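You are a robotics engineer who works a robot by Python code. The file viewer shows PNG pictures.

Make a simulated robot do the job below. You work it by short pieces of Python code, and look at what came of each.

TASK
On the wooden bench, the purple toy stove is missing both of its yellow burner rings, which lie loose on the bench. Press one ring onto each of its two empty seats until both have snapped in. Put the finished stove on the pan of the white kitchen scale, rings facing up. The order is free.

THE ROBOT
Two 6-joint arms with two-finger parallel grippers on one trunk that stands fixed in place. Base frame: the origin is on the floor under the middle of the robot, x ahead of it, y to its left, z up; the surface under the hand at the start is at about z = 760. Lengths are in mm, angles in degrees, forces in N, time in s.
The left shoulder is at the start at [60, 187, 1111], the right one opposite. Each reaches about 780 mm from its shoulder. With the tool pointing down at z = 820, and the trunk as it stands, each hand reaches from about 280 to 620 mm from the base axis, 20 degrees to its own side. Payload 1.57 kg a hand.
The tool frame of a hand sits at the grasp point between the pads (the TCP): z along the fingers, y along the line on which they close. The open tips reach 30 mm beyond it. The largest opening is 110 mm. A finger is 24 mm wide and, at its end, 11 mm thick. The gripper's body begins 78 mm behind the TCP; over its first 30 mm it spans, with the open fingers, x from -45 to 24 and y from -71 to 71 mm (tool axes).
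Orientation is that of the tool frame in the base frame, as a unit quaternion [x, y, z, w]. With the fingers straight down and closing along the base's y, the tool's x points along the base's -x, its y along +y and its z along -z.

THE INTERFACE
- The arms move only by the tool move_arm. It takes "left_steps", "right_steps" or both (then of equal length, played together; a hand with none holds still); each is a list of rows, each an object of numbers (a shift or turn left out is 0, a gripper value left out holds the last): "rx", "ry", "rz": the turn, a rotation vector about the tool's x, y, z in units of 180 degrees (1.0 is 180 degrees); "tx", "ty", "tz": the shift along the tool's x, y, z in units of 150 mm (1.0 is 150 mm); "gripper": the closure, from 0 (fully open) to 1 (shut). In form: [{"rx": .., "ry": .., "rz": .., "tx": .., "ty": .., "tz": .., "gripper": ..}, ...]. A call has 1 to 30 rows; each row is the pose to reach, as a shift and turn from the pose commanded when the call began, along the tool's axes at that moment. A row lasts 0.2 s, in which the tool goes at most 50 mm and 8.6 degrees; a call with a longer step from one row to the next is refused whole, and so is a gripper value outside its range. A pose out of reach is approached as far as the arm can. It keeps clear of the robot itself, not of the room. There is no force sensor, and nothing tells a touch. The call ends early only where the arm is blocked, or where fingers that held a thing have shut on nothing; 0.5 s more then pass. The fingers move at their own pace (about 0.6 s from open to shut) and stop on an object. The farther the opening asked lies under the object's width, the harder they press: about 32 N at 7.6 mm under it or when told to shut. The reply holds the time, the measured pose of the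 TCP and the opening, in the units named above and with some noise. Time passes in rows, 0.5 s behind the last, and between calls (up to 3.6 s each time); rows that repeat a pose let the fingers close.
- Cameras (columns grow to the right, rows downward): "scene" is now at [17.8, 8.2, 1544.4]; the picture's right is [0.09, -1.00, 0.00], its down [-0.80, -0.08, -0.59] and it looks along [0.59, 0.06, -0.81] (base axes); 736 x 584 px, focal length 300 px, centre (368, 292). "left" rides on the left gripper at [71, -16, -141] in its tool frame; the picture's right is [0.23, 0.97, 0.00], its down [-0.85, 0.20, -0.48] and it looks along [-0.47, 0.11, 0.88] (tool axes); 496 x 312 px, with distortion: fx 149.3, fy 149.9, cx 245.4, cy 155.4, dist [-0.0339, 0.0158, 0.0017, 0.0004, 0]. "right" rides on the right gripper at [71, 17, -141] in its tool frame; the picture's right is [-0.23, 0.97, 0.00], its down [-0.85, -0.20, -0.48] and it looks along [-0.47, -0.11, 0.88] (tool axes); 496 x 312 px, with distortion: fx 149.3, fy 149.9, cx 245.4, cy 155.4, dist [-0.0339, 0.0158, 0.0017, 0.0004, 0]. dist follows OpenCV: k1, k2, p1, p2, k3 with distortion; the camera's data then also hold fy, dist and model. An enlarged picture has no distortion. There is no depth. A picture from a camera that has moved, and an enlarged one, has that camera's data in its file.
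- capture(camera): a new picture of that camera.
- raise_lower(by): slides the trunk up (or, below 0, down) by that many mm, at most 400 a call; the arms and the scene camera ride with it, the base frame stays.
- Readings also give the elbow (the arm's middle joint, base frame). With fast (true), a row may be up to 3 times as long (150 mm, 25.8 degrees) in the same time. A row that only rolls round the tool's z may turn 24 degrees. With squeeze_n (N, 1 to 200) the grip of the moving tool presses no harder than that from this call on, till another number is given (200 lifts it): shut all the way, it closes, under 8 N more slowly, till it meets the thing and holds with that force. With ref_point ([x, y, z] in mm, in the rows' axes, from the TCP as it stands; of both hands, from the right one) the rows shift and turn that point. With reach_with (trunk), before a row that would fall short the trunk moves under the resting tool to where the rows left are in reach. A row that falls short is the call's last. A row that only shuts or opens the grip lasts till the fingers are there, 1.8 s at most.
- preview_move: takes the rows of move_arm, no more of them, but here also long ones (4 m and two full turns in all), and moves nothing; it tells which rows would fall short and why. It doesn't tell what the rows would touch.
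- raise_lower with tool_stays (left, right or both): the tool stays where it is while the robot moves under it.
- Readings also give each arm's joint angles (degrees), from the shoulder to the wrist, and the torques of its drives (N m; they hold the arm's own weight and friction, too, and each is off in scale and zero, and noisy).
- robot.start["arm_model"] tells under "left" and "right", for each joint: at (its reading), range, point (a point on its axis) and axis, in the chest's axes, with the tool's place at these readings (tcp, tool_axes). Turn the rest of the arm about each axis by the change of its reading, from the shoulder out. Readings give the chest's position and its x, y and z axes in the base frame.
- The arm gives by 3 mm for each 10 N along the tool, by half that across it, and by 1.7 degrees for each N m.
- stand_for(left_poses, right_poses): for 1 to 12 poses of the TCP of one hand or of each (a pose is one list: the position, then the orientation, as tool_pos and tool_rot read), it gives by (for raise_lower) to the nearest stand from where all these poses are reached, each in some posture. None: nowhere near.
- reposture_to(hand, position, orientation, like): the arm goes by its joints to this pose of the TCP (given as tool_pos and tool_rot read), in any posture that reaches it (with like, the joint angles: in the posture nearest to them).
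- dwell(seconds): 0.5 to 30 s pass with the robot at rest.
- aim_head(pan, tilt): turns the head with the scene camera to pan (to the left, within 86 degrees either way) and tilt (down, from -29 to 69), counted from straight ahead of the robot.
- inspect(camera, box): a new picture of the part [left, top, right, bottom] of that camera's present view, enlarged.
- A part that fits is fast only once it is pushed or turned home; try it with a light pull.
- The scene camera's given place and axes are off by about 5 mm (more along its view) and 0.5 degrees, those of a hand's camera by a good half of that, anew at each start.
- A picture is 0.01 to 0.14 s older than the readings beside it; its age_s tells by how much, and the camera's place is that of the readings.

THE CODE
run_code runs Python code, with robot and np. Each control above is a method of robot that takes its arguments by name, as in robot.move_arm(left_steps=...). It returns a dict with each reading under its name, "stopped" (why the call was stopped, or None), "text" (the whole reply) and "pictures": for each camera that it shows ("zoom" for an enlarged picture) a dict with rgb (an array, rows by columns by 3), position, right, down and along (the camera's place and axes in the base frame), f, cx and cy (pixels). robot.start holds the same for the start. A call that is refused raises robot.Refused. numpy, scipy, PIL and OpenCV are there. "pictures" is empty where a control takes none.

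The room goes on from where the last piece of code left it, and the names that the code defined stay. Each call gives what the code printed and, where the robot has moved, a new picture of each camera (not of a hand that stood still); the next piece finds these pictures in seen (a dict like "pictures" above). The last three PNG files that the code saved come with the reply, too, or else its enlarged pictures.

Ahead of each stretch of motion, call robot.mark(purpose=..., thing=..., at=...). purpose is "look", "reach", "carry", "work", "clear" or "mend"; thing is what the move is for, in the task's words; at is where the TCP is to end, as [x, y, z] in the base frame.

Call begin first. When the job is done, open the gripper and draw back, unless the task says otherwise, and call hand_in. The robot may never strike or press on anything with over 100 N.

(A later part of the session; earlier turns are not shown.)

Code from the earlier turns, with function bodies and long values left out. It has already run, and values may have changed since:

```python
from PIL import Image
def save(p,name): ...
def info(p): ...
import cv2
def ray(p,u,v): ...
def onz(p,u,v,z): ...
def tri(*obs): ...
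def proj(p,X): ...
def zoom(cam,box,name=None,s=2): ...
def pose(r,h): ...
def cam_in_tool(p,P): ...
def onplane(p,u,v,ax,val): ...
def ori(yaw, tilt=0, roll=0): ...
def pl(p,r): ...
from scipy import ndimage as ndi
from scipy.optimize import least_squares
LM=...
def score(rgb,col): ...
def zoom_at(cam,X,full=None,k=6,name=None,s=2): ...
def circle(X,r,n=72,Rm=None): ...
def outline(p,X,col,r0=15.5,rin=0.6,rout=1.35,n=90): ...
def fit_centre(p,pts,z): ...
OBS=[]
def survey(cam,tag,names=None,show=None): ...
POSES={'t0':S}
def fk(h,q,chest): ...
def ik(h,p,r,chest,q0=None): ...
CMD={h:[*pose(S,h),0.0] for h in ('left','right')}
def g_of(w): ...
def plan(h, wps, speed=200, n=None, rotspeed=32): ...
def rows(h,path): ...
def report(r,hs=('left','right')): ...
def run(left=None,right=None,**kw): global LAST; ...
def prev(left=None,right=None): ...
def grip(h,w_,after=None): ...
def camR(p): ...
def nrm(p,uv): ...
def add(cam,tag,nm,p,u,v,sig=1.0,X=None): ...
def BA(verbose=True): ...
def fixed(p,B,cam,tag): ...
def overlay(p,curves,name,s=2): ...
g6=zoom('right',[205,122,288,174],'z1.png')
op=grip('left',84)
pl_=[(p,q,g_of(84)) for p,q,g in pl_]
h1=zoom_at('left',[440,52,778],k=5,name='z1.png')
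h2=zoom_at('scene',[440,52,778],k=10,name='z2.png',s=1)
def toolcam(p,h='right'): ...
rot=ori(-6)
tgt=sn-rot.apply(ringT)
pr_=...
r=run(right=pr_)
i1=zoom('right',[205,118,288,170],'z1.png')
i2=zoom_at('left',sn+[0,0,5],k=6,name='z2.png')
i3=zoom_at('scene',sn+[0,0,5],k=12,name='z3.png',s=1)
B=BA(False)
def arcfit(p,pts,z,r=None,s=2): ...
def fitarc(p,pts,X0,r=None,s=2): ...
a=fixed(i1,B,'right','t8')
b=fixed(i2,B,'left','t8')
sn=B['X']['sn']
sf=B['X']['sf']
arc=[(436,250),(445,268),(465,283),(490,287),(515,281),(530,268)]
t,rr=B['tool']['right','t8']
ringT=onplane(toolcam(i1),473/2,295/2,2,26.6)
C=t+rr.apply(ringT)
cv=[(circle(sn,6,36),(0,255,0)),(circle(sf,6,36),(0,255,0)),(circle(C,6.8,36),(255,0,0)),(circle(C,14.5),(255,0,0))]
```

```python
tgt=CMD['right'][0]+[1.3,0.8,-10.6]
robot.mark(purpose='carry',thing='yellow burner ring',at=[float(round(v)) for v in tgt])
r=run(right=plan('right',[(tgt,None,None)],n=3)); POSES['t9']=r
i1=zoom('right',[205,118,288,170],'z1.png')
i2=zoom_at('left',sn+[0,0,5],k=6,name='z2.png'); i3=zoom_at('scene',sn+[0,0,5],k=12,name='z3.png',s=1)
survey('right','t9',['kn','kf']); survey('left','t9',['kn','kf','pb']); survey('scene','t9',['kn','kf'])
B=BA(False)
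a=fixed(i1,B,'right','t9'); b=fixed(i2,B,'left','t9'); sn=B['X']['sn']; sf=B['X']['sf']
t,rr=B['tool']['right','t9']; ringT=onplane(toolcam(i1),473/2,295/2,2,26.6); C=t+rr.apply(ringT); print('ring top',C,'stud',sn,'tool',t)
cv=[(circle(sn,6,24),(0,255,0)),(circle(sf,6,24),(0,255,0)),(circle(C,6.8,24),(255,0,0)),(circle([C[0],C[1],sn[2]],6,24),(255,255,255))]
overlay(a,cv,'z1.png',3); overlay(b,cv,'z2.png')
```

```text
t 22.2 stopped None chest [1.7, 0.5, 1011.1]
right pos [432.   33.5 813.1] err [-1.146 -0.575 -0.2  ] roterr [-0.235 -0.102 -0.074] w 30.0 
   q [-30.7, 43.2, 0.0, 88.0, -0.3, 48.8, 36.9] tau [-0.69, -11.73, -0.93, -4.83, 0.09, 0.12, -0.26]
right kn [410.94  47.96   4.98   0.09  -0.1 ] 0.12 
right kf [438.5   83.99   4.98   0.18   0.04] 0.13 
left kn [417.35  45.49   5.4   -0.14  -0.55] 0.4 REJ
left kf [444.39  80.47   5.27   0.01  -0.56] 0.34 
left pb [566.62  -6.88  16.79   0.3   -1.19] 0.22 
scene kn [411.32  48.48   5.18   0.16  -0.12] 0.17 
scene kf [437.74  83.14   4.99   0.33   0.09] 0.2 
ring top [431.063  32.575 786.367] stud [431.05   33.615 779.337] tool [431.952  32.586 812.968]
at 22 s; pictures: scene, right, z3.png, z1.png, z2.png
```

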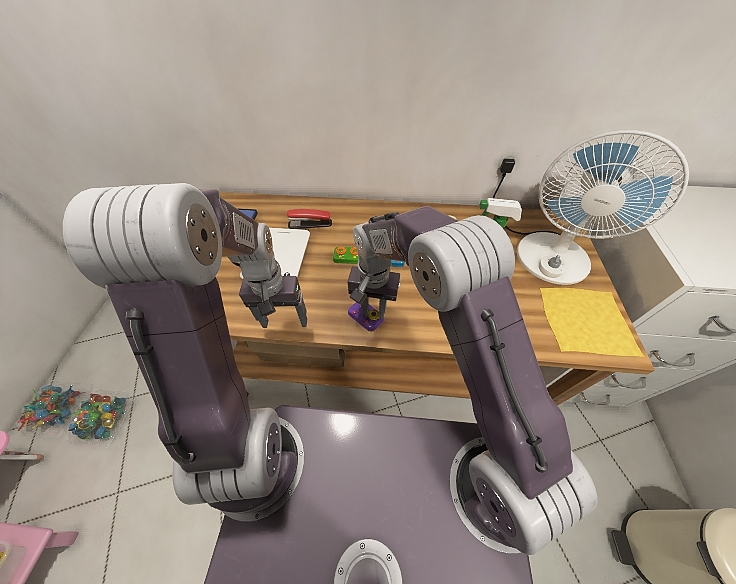

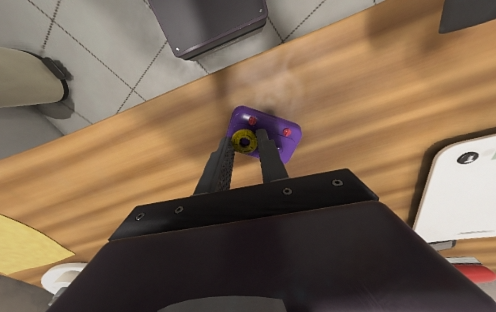

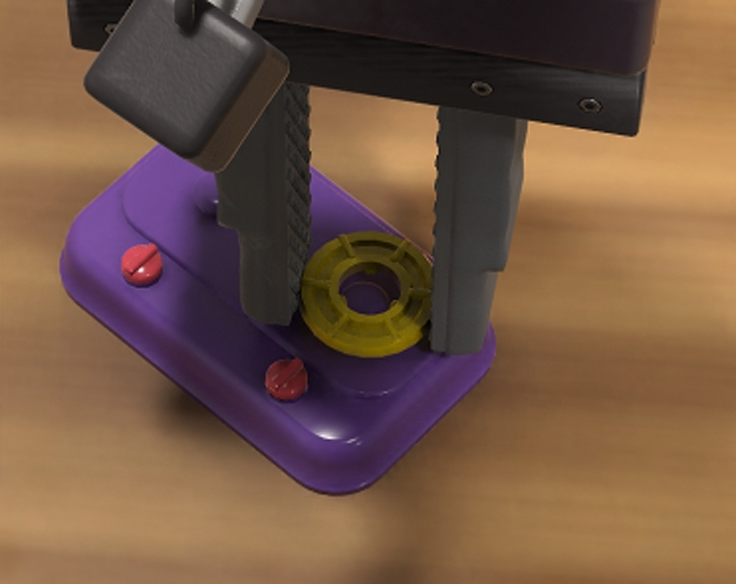

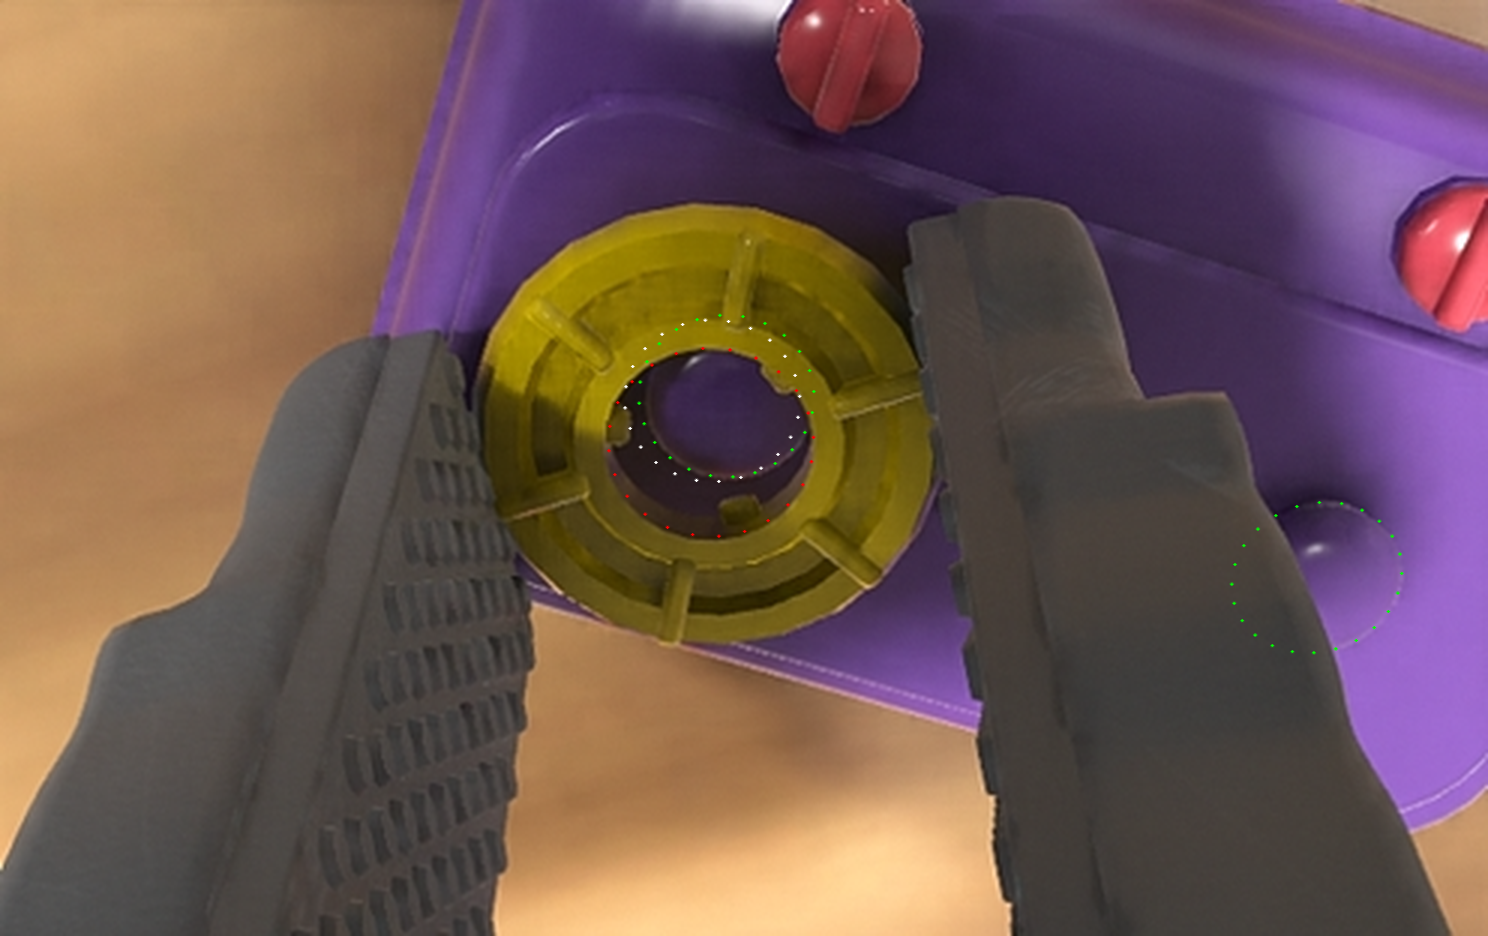

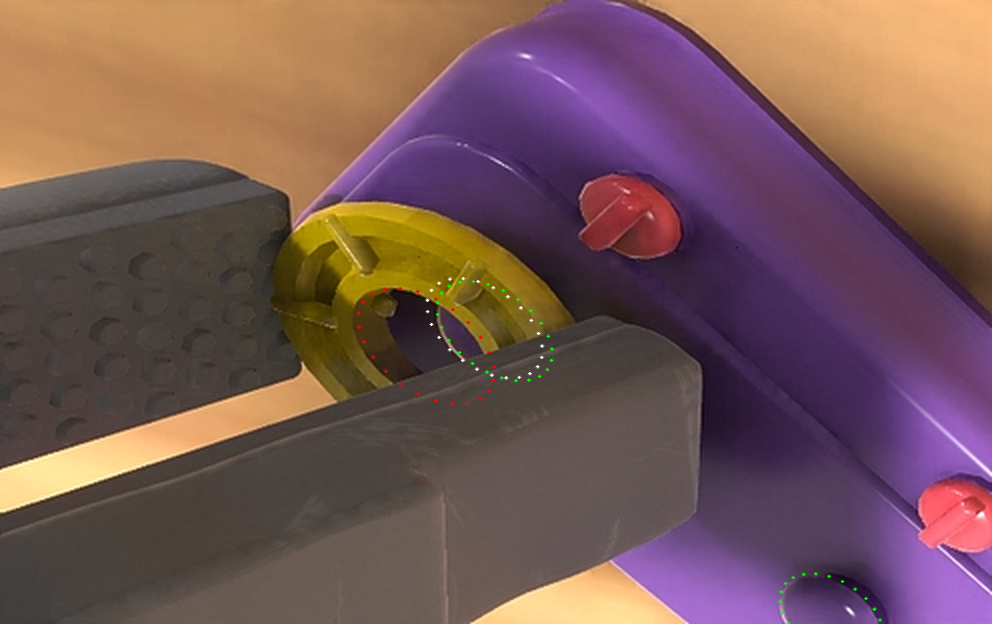

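```python
p0,q0,g0=CMD['right']
robot.mark(purpose='work',thing='yellow burner ring',at=[432,34,807])
path=[(p0+[0.1,1.2,-dz],q0,g0) for dz in (0.8,2,3.5,5.5,8,10.3)]
r=run(right=path); POSES['t10']=r
def look3(X):
    return zoom('right',[205,118,288,170],'z1.png',3), zoom_at('left',X+[0,0,3],k=6,name='z2.png'), zoom_at('scene',X+[0,0,5],k=12,name='z3.png',s=1)
i1,i2,i3=look3(sn)
```

```text
t 23.6 stopped None chest [1.1, 0.4, 1010.8]
right pos [432.6  35.4 806.2] err [-0.646  0.125  3.2  ] roterr [-0.012 -0.229 -0.074] w 30.0 
   q [-30.8, 44.2, 0.0, 87.6, -0.2, 48.0, 37.0] tau [-0.42, -7.01, -0.94, -3.29, 0.05, 0.04, -0.29]
at 24 s; pictures: scene, right, z1.png, z2.png, z3.png
```

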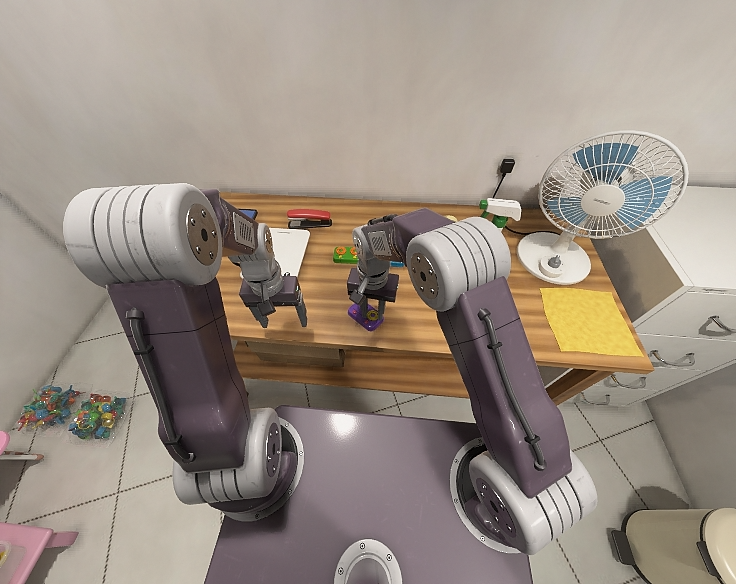

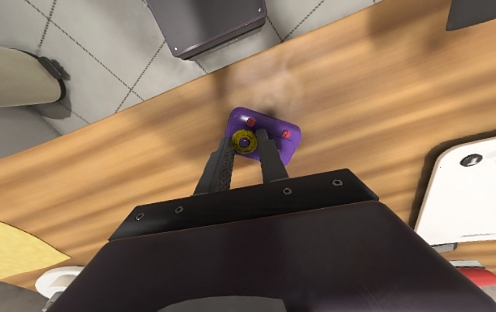

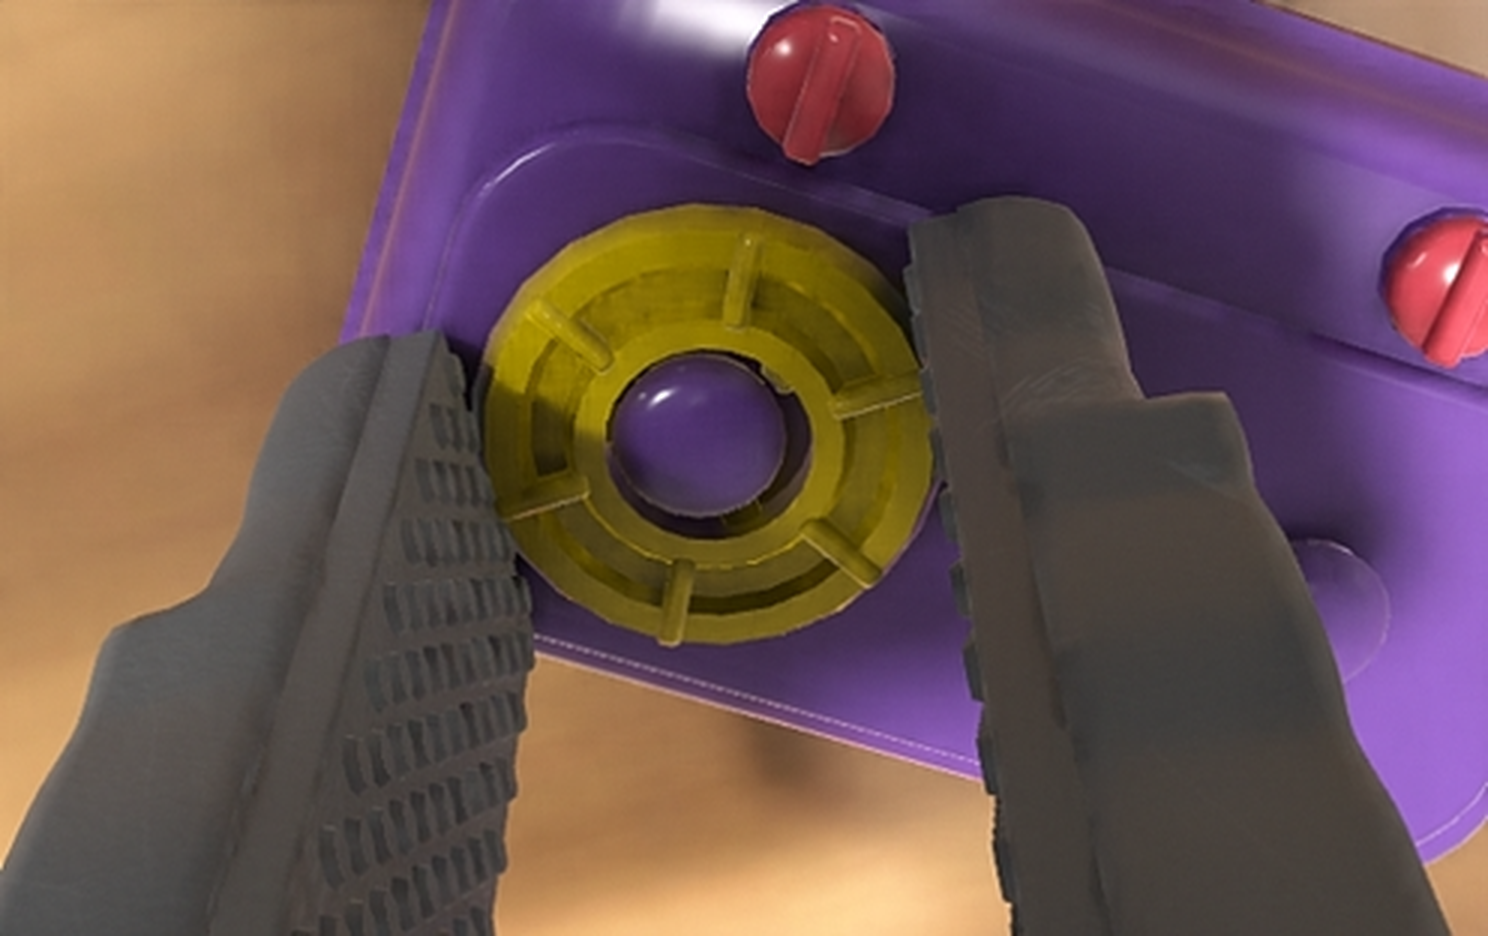

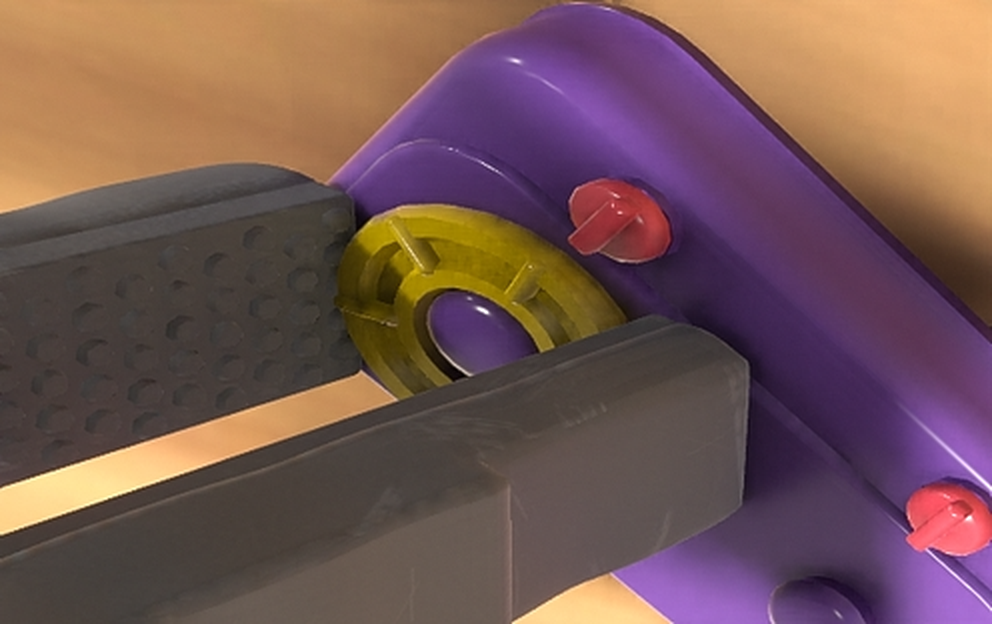

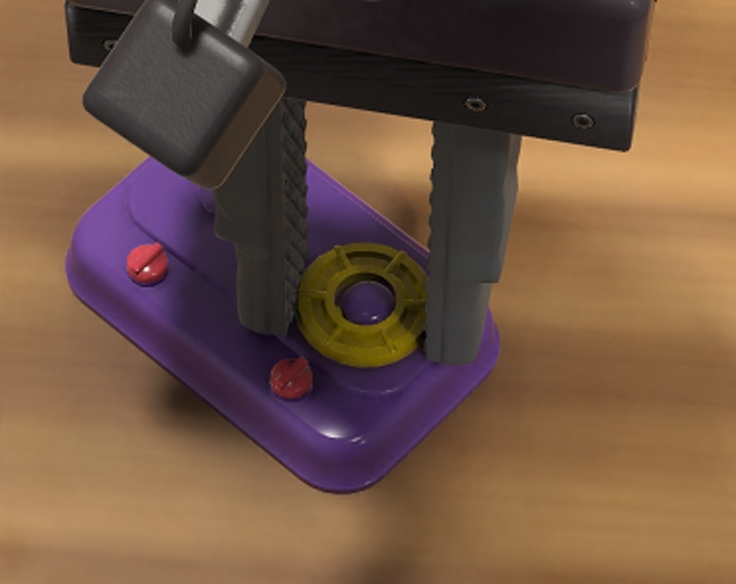

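```python
def state(tag,i1,i2,hole=(473/2,295/2),zt=26.6,keep=False,names=('kn','kf')):
    global B
    n0=len(OBS)
    survey('right',tag,list(names)); survey('left',tag,list(names)+['pb']); survey('scene',tag,list(names))
    Bx=BA(False)
    a=fixed(i1,Bx,'right',tag); b=fixed(i2,Bx,'left',tag)
    t,rr=Bx['tool']['right',tag]; C=t+rr.apply(onplane(toolcam(i1),*hole,2,zt)); print('ring top',C,'tool',t,{n:Bx['X'][n] for n in ('sn','sf','pb')})
    if not keep: del OBS[n0:]
    return a,b,C
a,b,C=state('t10',i1,i2)
print('tip',tri((a,440/3,331/3),(b,352/2,197/2)),'rib',tri((a,607/3,365/3),(b,427/2,268/2)))
ref=zoom_at('left',B['X']['pb'],k=6,name='z1.png')
```

```text
right kn [410.93  48.61   4.96   0.07  -0.12] 0.12 
right kf [438.4   84.68   4.98   0.18   0.06] 0.14 
left kn [417.27  46.01   5.35  -0.19  -0.56] 0.48 REJ
left kf [444.38  80.96   5.28   0.01  -0.55] 0.36 
left pb [566.54  -6.73  16.78   0.31  -1.18] 0.21 
scene kn [411.39  48.93   5.18   0.29  -0.03] 0.13 
scene kf [437.74  83.51   5.     0.33   0.08] 0.19 
ring top [431.778  34.83  779.774] tool [432.607  34.729 806.377] {'sn': array([431.069,  33.854, 779.206]), 'sf': array([458.087,  68.801, 778.931]), 'pb': array([559.494,  -1.91 , 778.652])}
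tip (array([419.5,  20.4, 777.4]), [0.05, 0.05]) rib (array([423.8,  30.5, 780.8]), [0.22, 0.22])
at 24 s; pictures: z1.png
```

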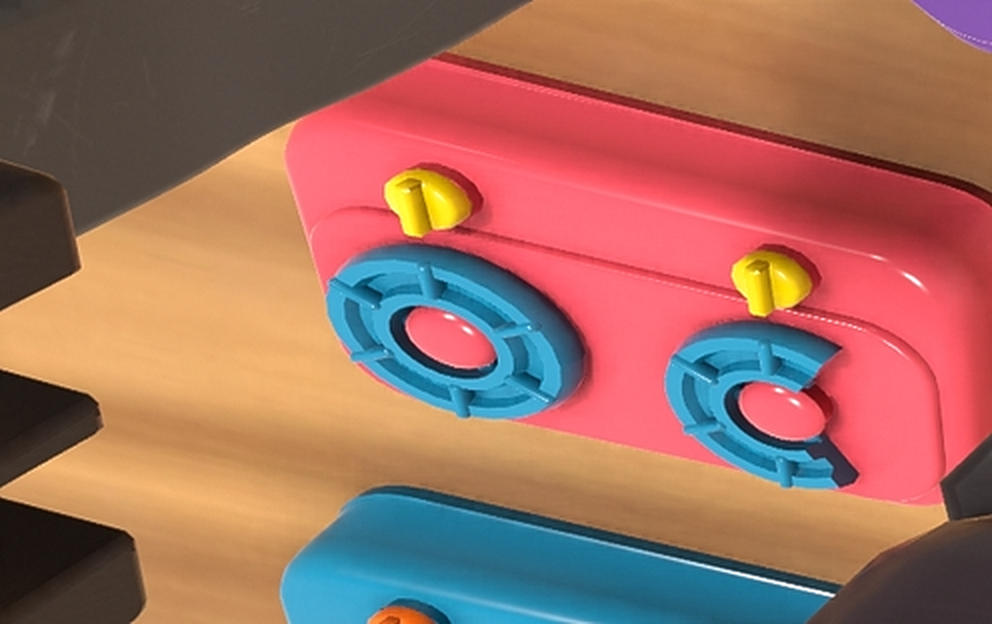

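```python
p0,q0,g0=CMD['right']
robot.mark(purpose='work',thing='yellow burner ring',at=[432,34,811])
path=[(np.array([p0[0]-0.3,p0[1]-0.6,z]),q0,g0) for z in (801,799.3,799.3,803,807,810.8)]
r=run(right=path); POSES['t11']=r
i1,i2,i3=look3(sn)
```

```text
t 25.2 stopped None chest [0.6, 1.5, 1011.1]
right pos [433.3  33.2 810.1] err [ 0.354 -1.475 -0.7  ] roterr [-0.235 -0.102 -0.074] w 30.0 
   q [-30.8, 43.5, 0.0, 88.0, -0.3, 48.4, 37.0] tau [-1.09, -11.15, -1.08, -5.1, 0.07, 0.29, -0.24]
at 25 s; pictures: scene, right, z1.png, z2.png, z3.png
```

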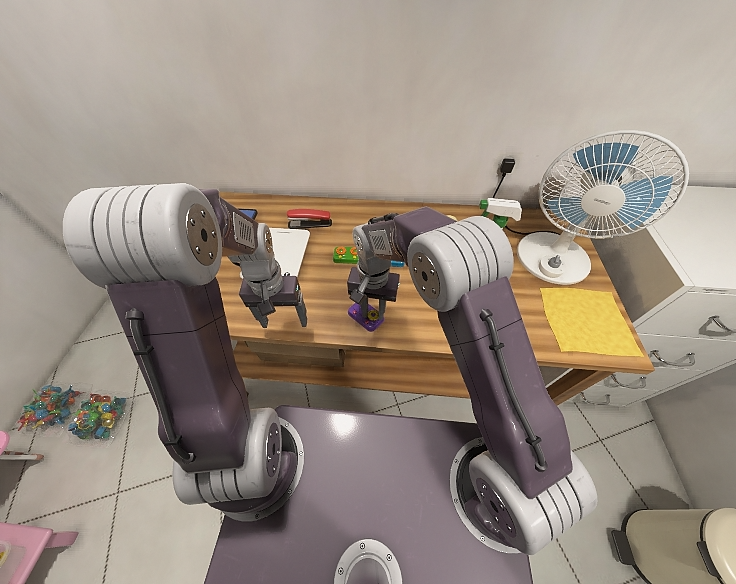

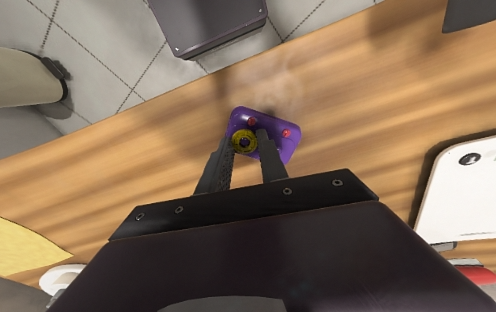

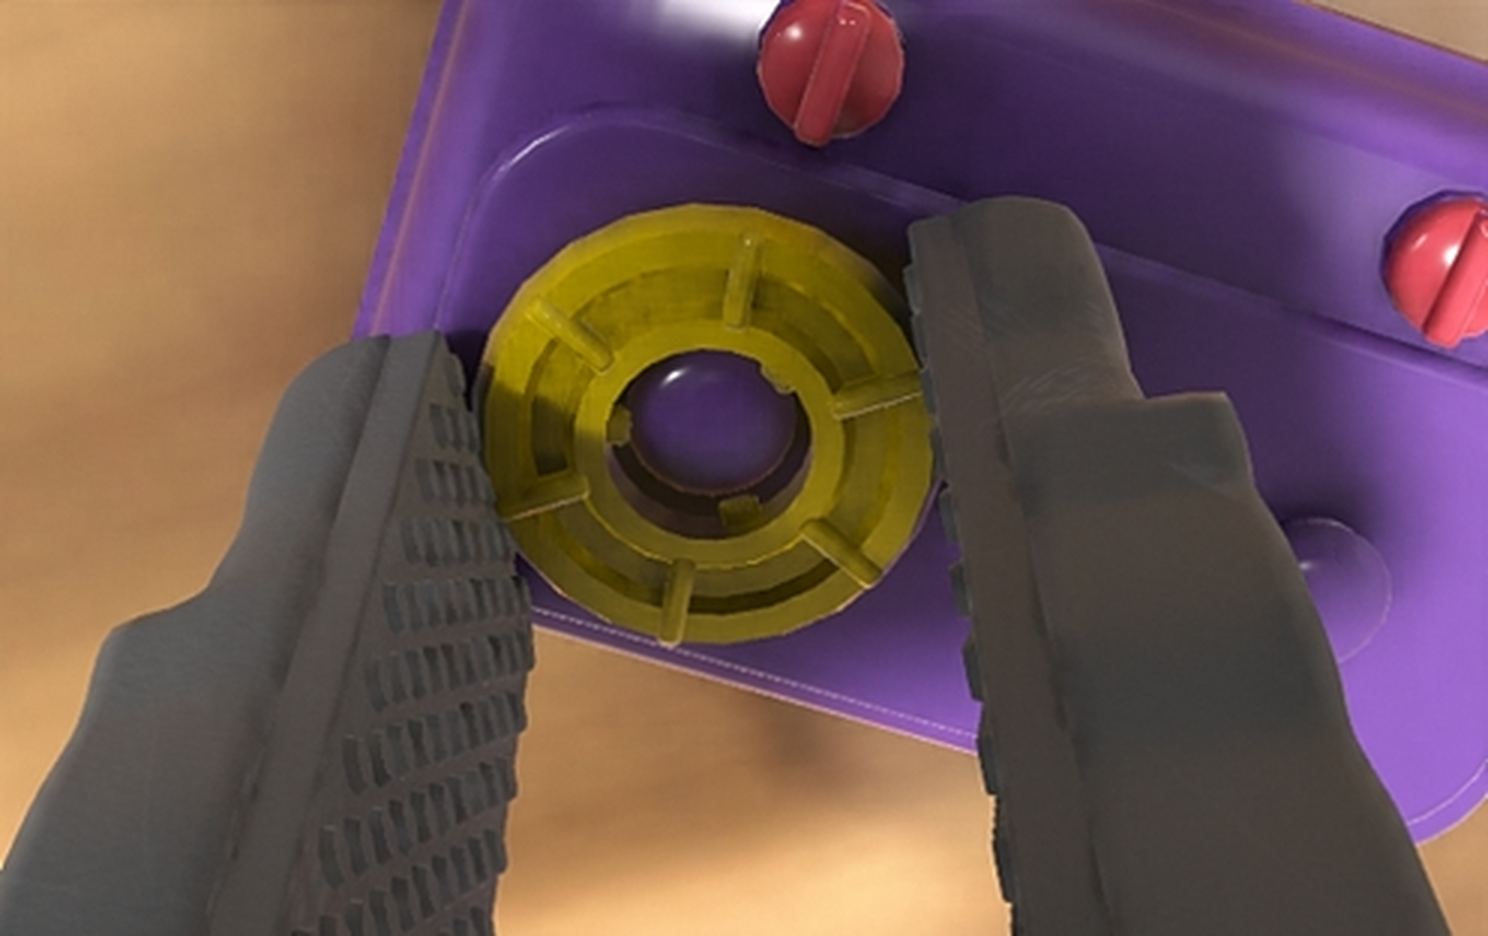

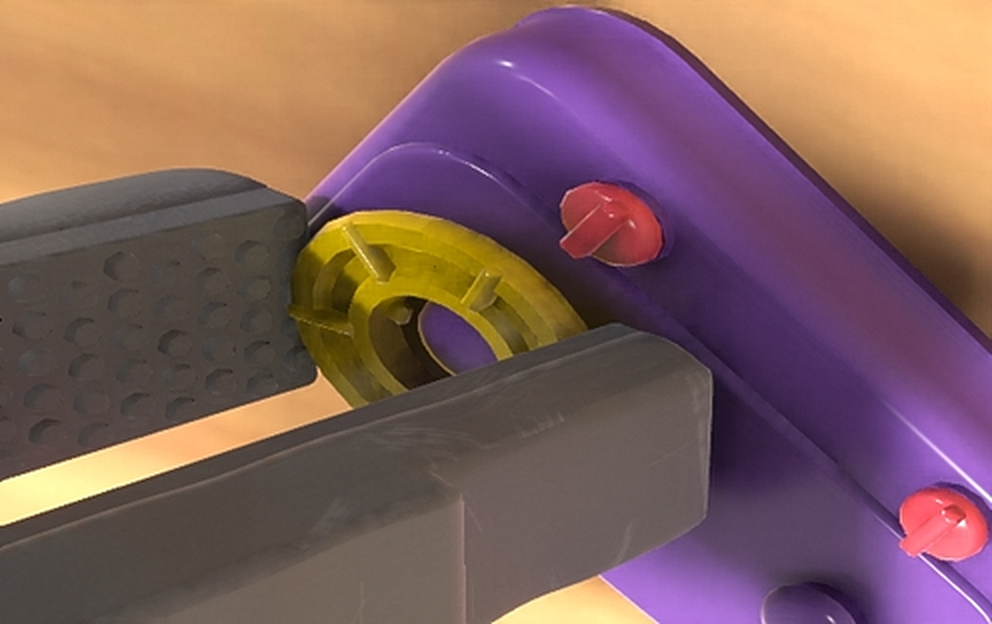

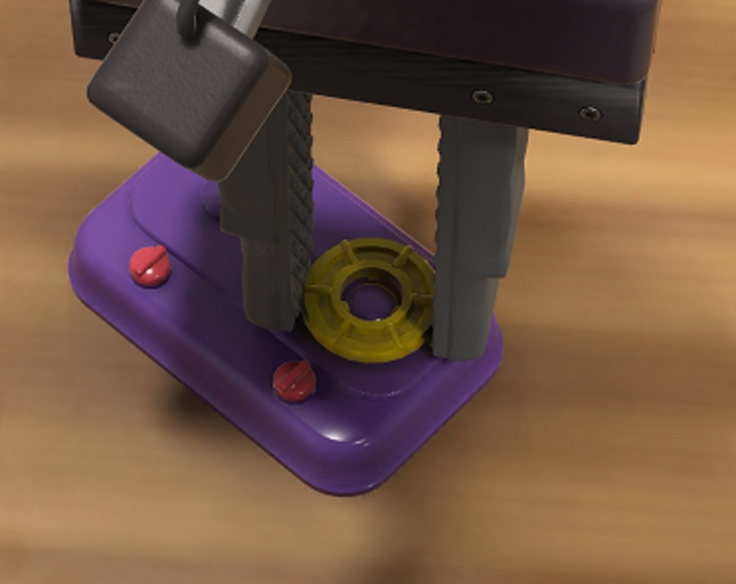

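```python
def ortho(p,C,half=20,res=0.06,gain=1.0):
    n=int(2*half/res); g=(np.arange(n)-n/2)*res
    XX=C[0]-g[:,None]+0*g[None,:]; YY=C[1]-g[None,:]+0*g[:,None]
    uv=proj(p,np.stack([XX.ravel(),YY.ravel(),np.full(n*n,C[2])],1)).reshape(n,n,2).astype(np.float32)
    im=cv2.remap(p['rgb'],uv[...,0],uv[...,1],cv2.INTER_CUBIC)
    return (255*(im/255.)**(1/gain)).astype(np.uint8)
def marks(im,rs,res=0.06):
    im=im.copy(); n=im.shape[0]
    for r_,col in rs:
        for t in np.linspace(0,2*np.pi,24,endpoint=False): cv2.circle(im,(int(round(n/2+r_/res*np.cos(t))),int(round(n/2+r_/res*np.sin(t)))),1,col,-1)
    return im
a10,b10,C10=a,b,C
def ob(cam,tag,nm): return fixed(next(o['p'] for o in OBS if (o['cam'],o['tag'],o['nm'])==(cam,tag,nm)),B,cam,tag)
P=B['X']['pb']+[0,0,1.9]
rs=[(6.8,(255,255,255))]
row1=np.hstack([marks(ortho(p,P,12,0.05),rs,0.05) for p in (ob('right','t5','pb'),ob('left','t4','pb'),ob('left','t9','pb'))])
row2=np.hstack([marks(ortho(p,C10,12,0.05,1.5),rs,0.05) for p in (a10,b10,fixed(h1,B,'left','t7'))])
Image.fromarray(np.vstack([row1,row2])).save('z1.png')
for p in (ob('right','t5','pb'),ob('left','t4','pb'),ob('left','t9','pb')): d=p['position']-P; print(d[:2]/d[2])
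for p in (a10,b10): d=p['position']-C10; print(d[:2]/d[2])
print(P,C10)
for z in (775,776,777):
    pass
Q=np.array([425,35,776.0])
Image.fromarray(np.hstack([ortho(a10,Q,30,0.08,1.5),ortho(b10,Q,30,0.08,1.5)])).save('z2.png')
```

```text
[-0.508 -0.581]
[-0.987 -0.104]
[-1.303  1.102]
[-0.419  0.155]
[-0.671  0.912]
[559.394  -1.996 780.763] [431.778  34.83  779.774]
at 25 s; pictures: z1.png, z2.png
```

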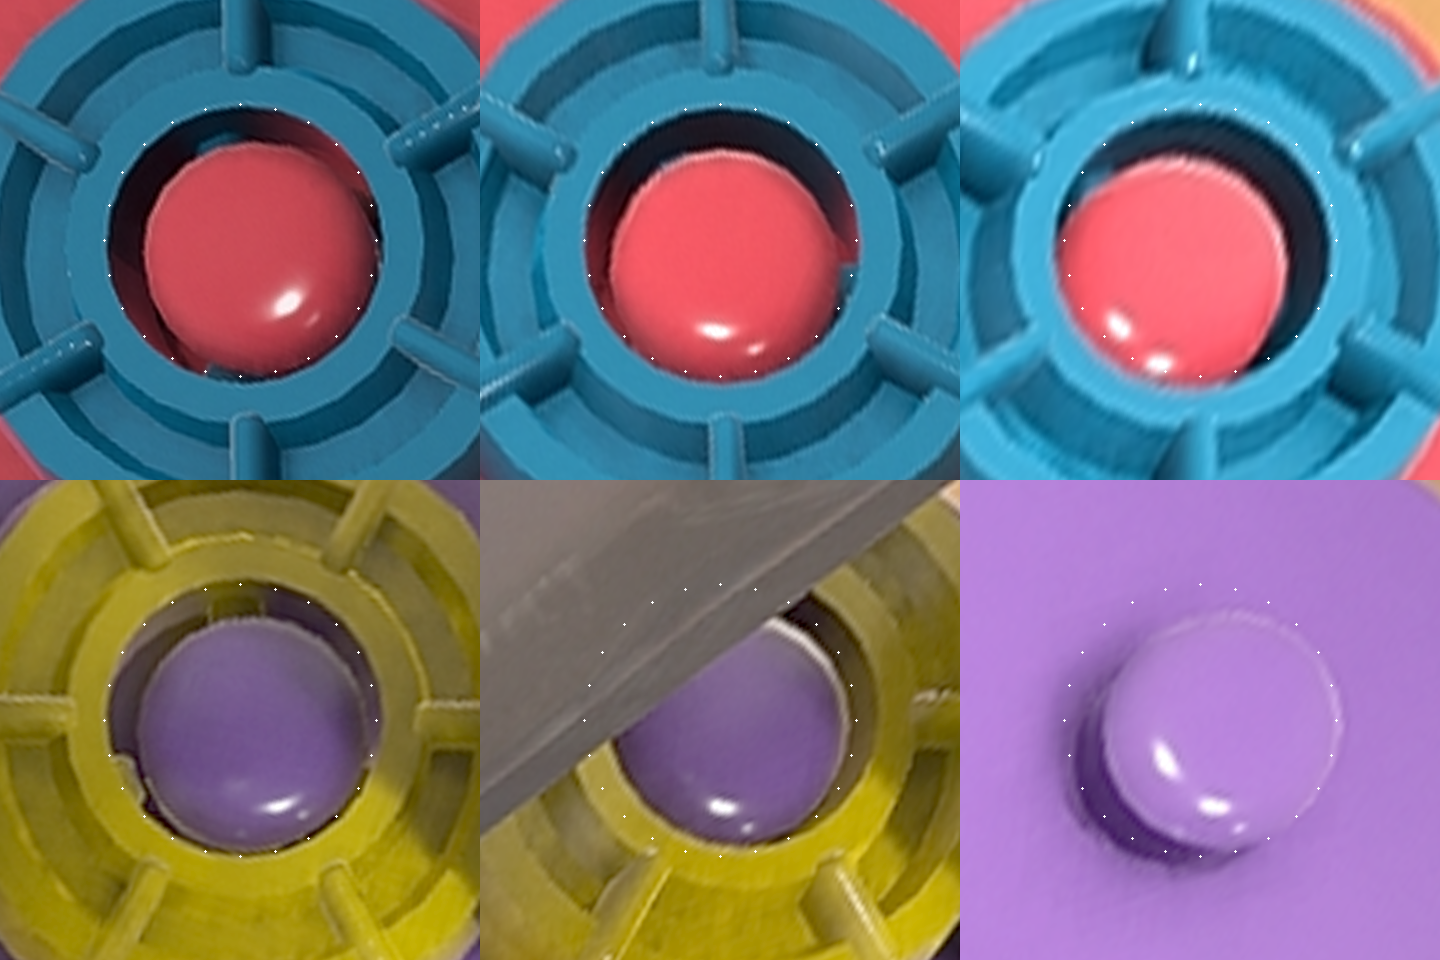

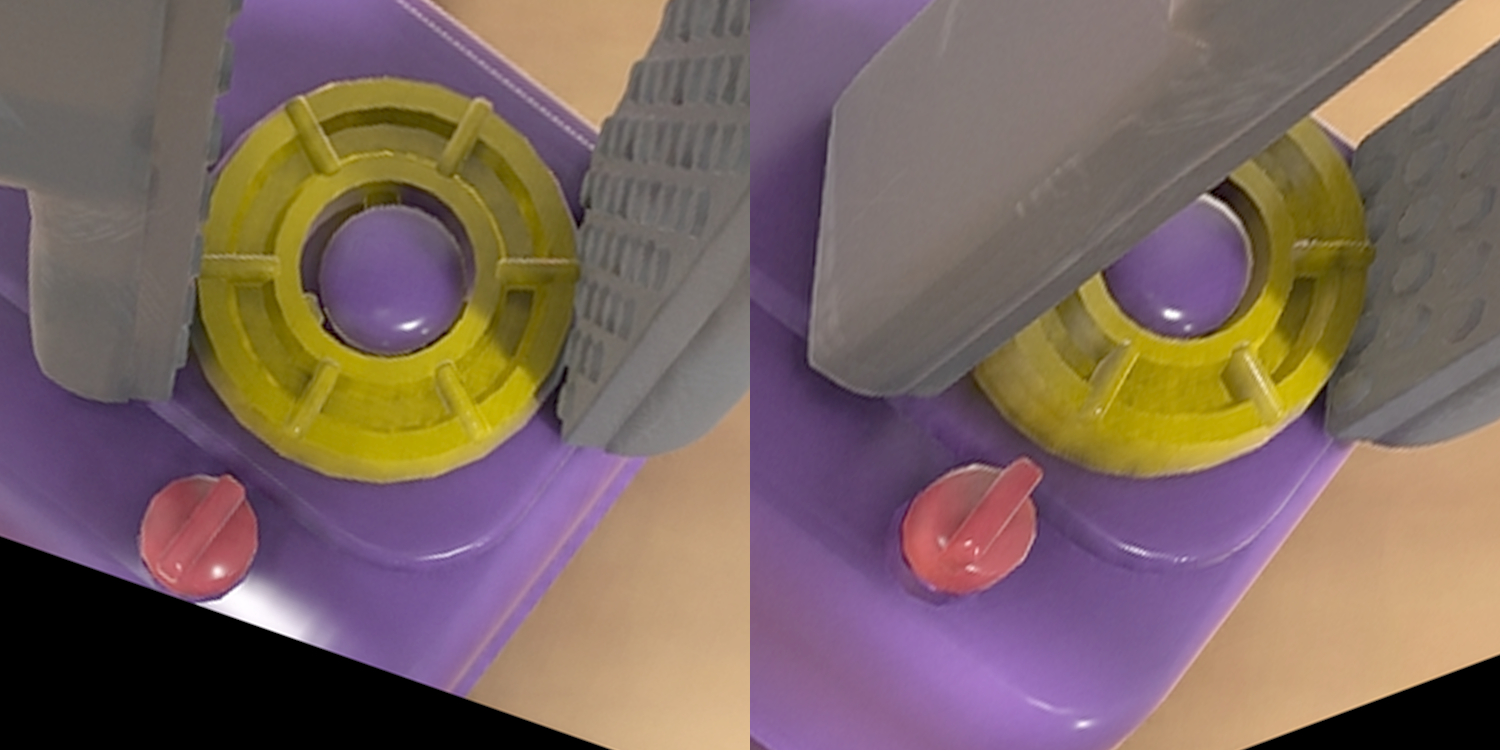

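```python
import glob,os
def shift(p1,p2,c,rad,rin=0):
    g1=cv2.cvtColor(p1['rgb'],cv2.COLOR_RGB2GRAY).astype(np.float32); g2=cv2.cvtColor(p2['rgb'],cv2.COLOR_RGB2GRAY).astype(np.float32)
    hp=lambda g: np.log(g+5)-cv2.GaussianBlur(np.log(g+5),(0,0),3)
    yy,xx=np.mgrid[:g1.shape[0],:g1.shape[1]]; d=np.hypot(xx-c[0],yy-c[1]); m=(d<rad)&(d>=rin)
    h1_,h2_=hp(g1),hp(g2); off=np.array([p2['cx']-p1['cx'],p2['cy']-p1['cy']])
    f=lambda x: ndi.map_coordinates(h2_,[yy[m]+x[1]+off[1],xx[m]+x[0]+off[0]],order=3,mode='nearest')*x[2]-h1_[m]
    return least_squares(f,[0.1,0.1,1],loss='soft_l1',f_scale=0.05).x[:2]
print('ring t10 vs t6',-shift(a10,g6,(236,146),66,36),'t11 vs t6',-shift(i1,g6,(236,146),66,36))
print('finger t10 vs t6',-shift(a10,g6,(145,150),25),'t11 vs t6',-shift(i1,g6,(145,150),25))
a,b,C=state('t11',i1,i2)
print(fitarc(a,[(633,455),(660,482),(710,496),(760,482),(793,440)],B['X']['sn'],5.9,3))
Image.fromarray(np.hstack([ortho(b10,Q,30,0.08,1.5),ortho(b,Q,30,0.08,1.5)])).save('z2.png')
```

```text
ring t10 vs t6 [-0.041  0.086] t11 vs t6 [-0.     0.078]
finger t10 vs t6 [ 0.018 -0.198] t11 vs t6 [ 0.006 -0.188]
right kn [411.59  47.89   4.95   0.05  -0.1 ] 0.11 
right kf [438.98  83.77   4.97   0.17   0.05] 0.13 
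left kn [416.99  45.23   5.38  -0.17  -0.56] 0.43 REJ
left kf [444.04  80.2    5.29   0.    -0.58] 0.34 
left pb [566.61  -6.72  16.77   0.32  -1.18] 0.21 
scene kn [410.93  48.12   5.22   0.22  -0.04] 0.18 
scene kf [437.26  82.74   4.99   0.32   0.04] 0.19 
ring top [431.616  33.545 783.491] tool [432.51   33.539 810.092] {'sn': array([431.103,  33.419, 779.36 ]), 'sf': array([458.121,  68.403, 779.03 ]), 'pb': array([559.37 ,  -2.018, 779.013])}
(array([431.576,  33.501,   6.   ]), array([ 0.02,  0.  , -0.03,  0.02,  0.01]))
at 25 s; pictures: z2.png
```

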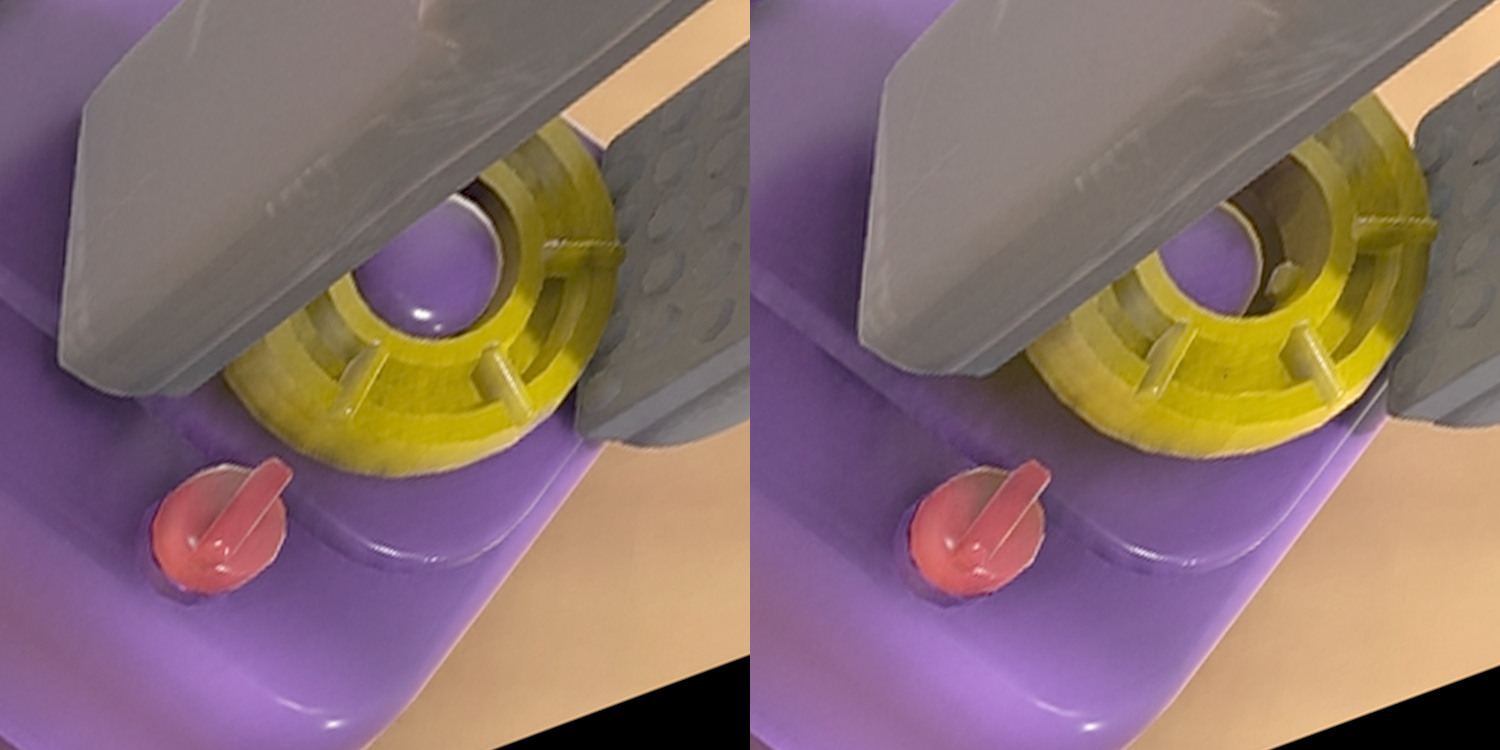

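```python
p0,q0,g0=CMD['right']
robot.mark(purpose='work',thing='yellow burner ring',at=[432,34,806])
path=[(np.array([p0[0],p0[1]-0.15,z]),q0,g0) for z in (815.5,818,814,809.5,806,802.5,799.5,797)]
r=run(right=path); POSES['t12']=r
i1,i2,i3=look3(sn)
a,b,C=state('t12',i1,i2)
print('ring vs t6',-shift(i1,g6,(236,146),66,36))
```

```text
t 26.9 stopped None chest [-1.3, 0.4, 1011.1]
right pos [431.7  34.3 806.4] err [-1.246 -0.225  9.4  ] roterr [-0.132 -0.337 -0.074] w 30.0 
   q [-30.8, 44.2, 0.0, 87.8, -0.2, 47.7, 37.0] tau [-1.26, -1.05, -0.95, -0.74, 0.17, -0.18, -0.24]
right kn [411.58  48.38   4.97   0.06  -0.12] 0.13 
right kf [439.11  84.37   4.99   0.17   0.07] 0.14 
left kn not found
left kf [444.    79.32   5.27   0.03  -0.58] 0.36 
left pb [566.63  -7.67  16.78   0.32  -1.19] 0.48 REJ
scene kn [410.91  48.3    5.22   0.27  -0.06] 0.15 
scene kf [437.44  82.99   4.95   0.29   0.  ] 0.19 
ring top [431.316  34.415 780.084] tool [432.091  34.362 806.689] {'sn': array([430.981,  33.568, 779.149]), 'sf': array([458.005,  68.547, 778.843]), 'pb': array([559.377,  -2.006, 778.735])}
ring vs t6 [-0.009  0.08 ]
at 27 s; pictures: scene, right, z1.png, z2.png, z3.png
```

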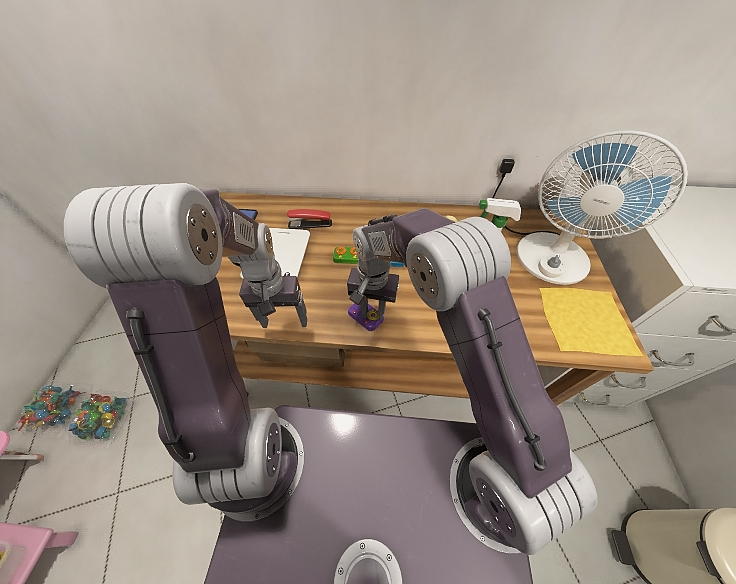

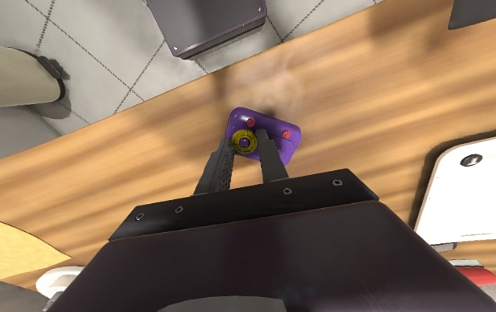

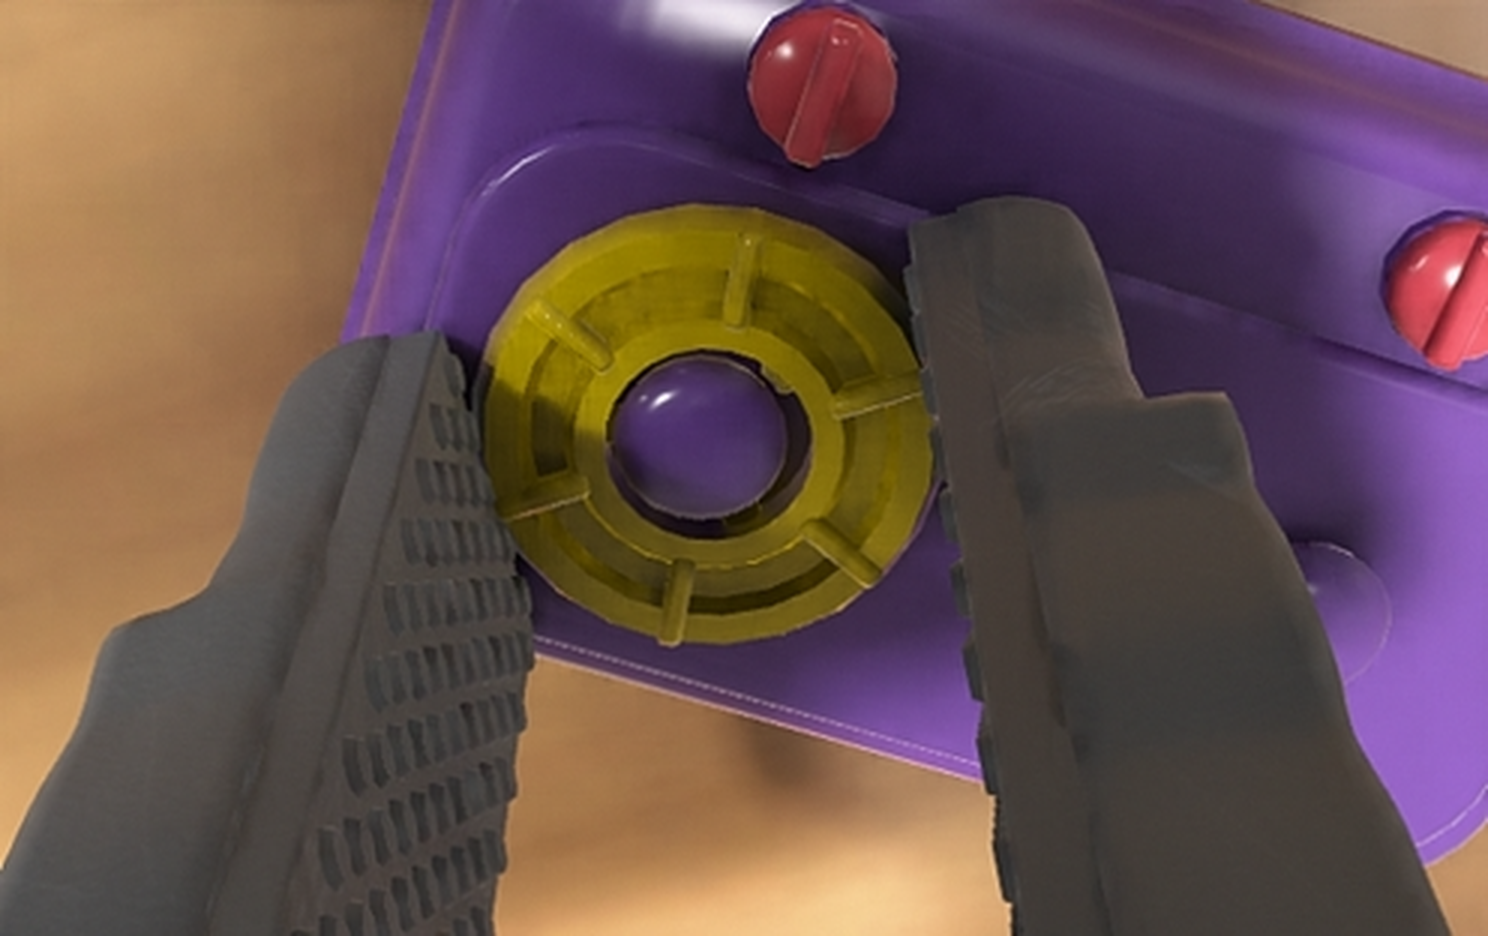

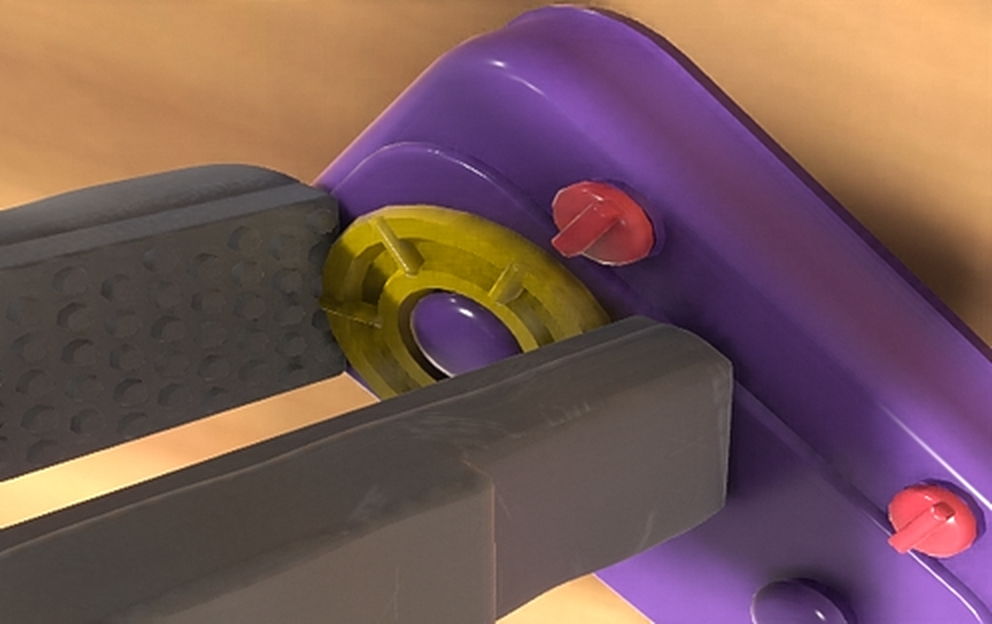

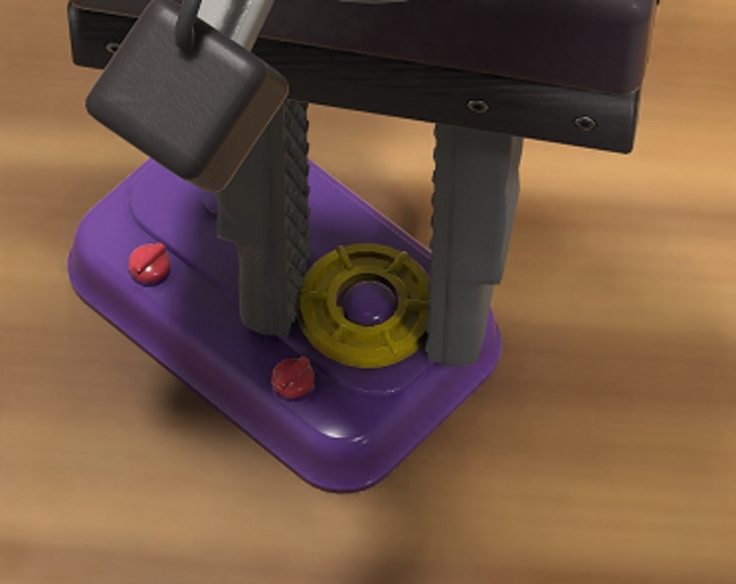

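```python
a12,b12,C12=a,b,C
p0,q0,g0=CMD['right']
robot.mark(purpose='work',thing='yellow burner ring',at=[432,34,811])
path=[(np.array([p0[0],p0[1],z]),q0,g0) for z in (801,805,808,811)]
r=run(right=path); POSES['t13']=r
i1,i2,i3=look3(sn)
```

```text
t 28.2 stopped None chest [2.7, 0.7, 1011.3]
right pos [432.8  34.9 810.8] err [-0.146  0.375 -0.2  ] roterr [-0.241 -0.217 -0.074] w 30.0 
   q [-30.9, 43.5, 0.0, 87.7, -0.3, 48.7, 37.1] tau [-1.31, -10.76, -0.98, -5.23, 0.03, 0.28, -0.25]
at 28 s; pictures: scene, right, z1.png, z2.png, z3.png
```

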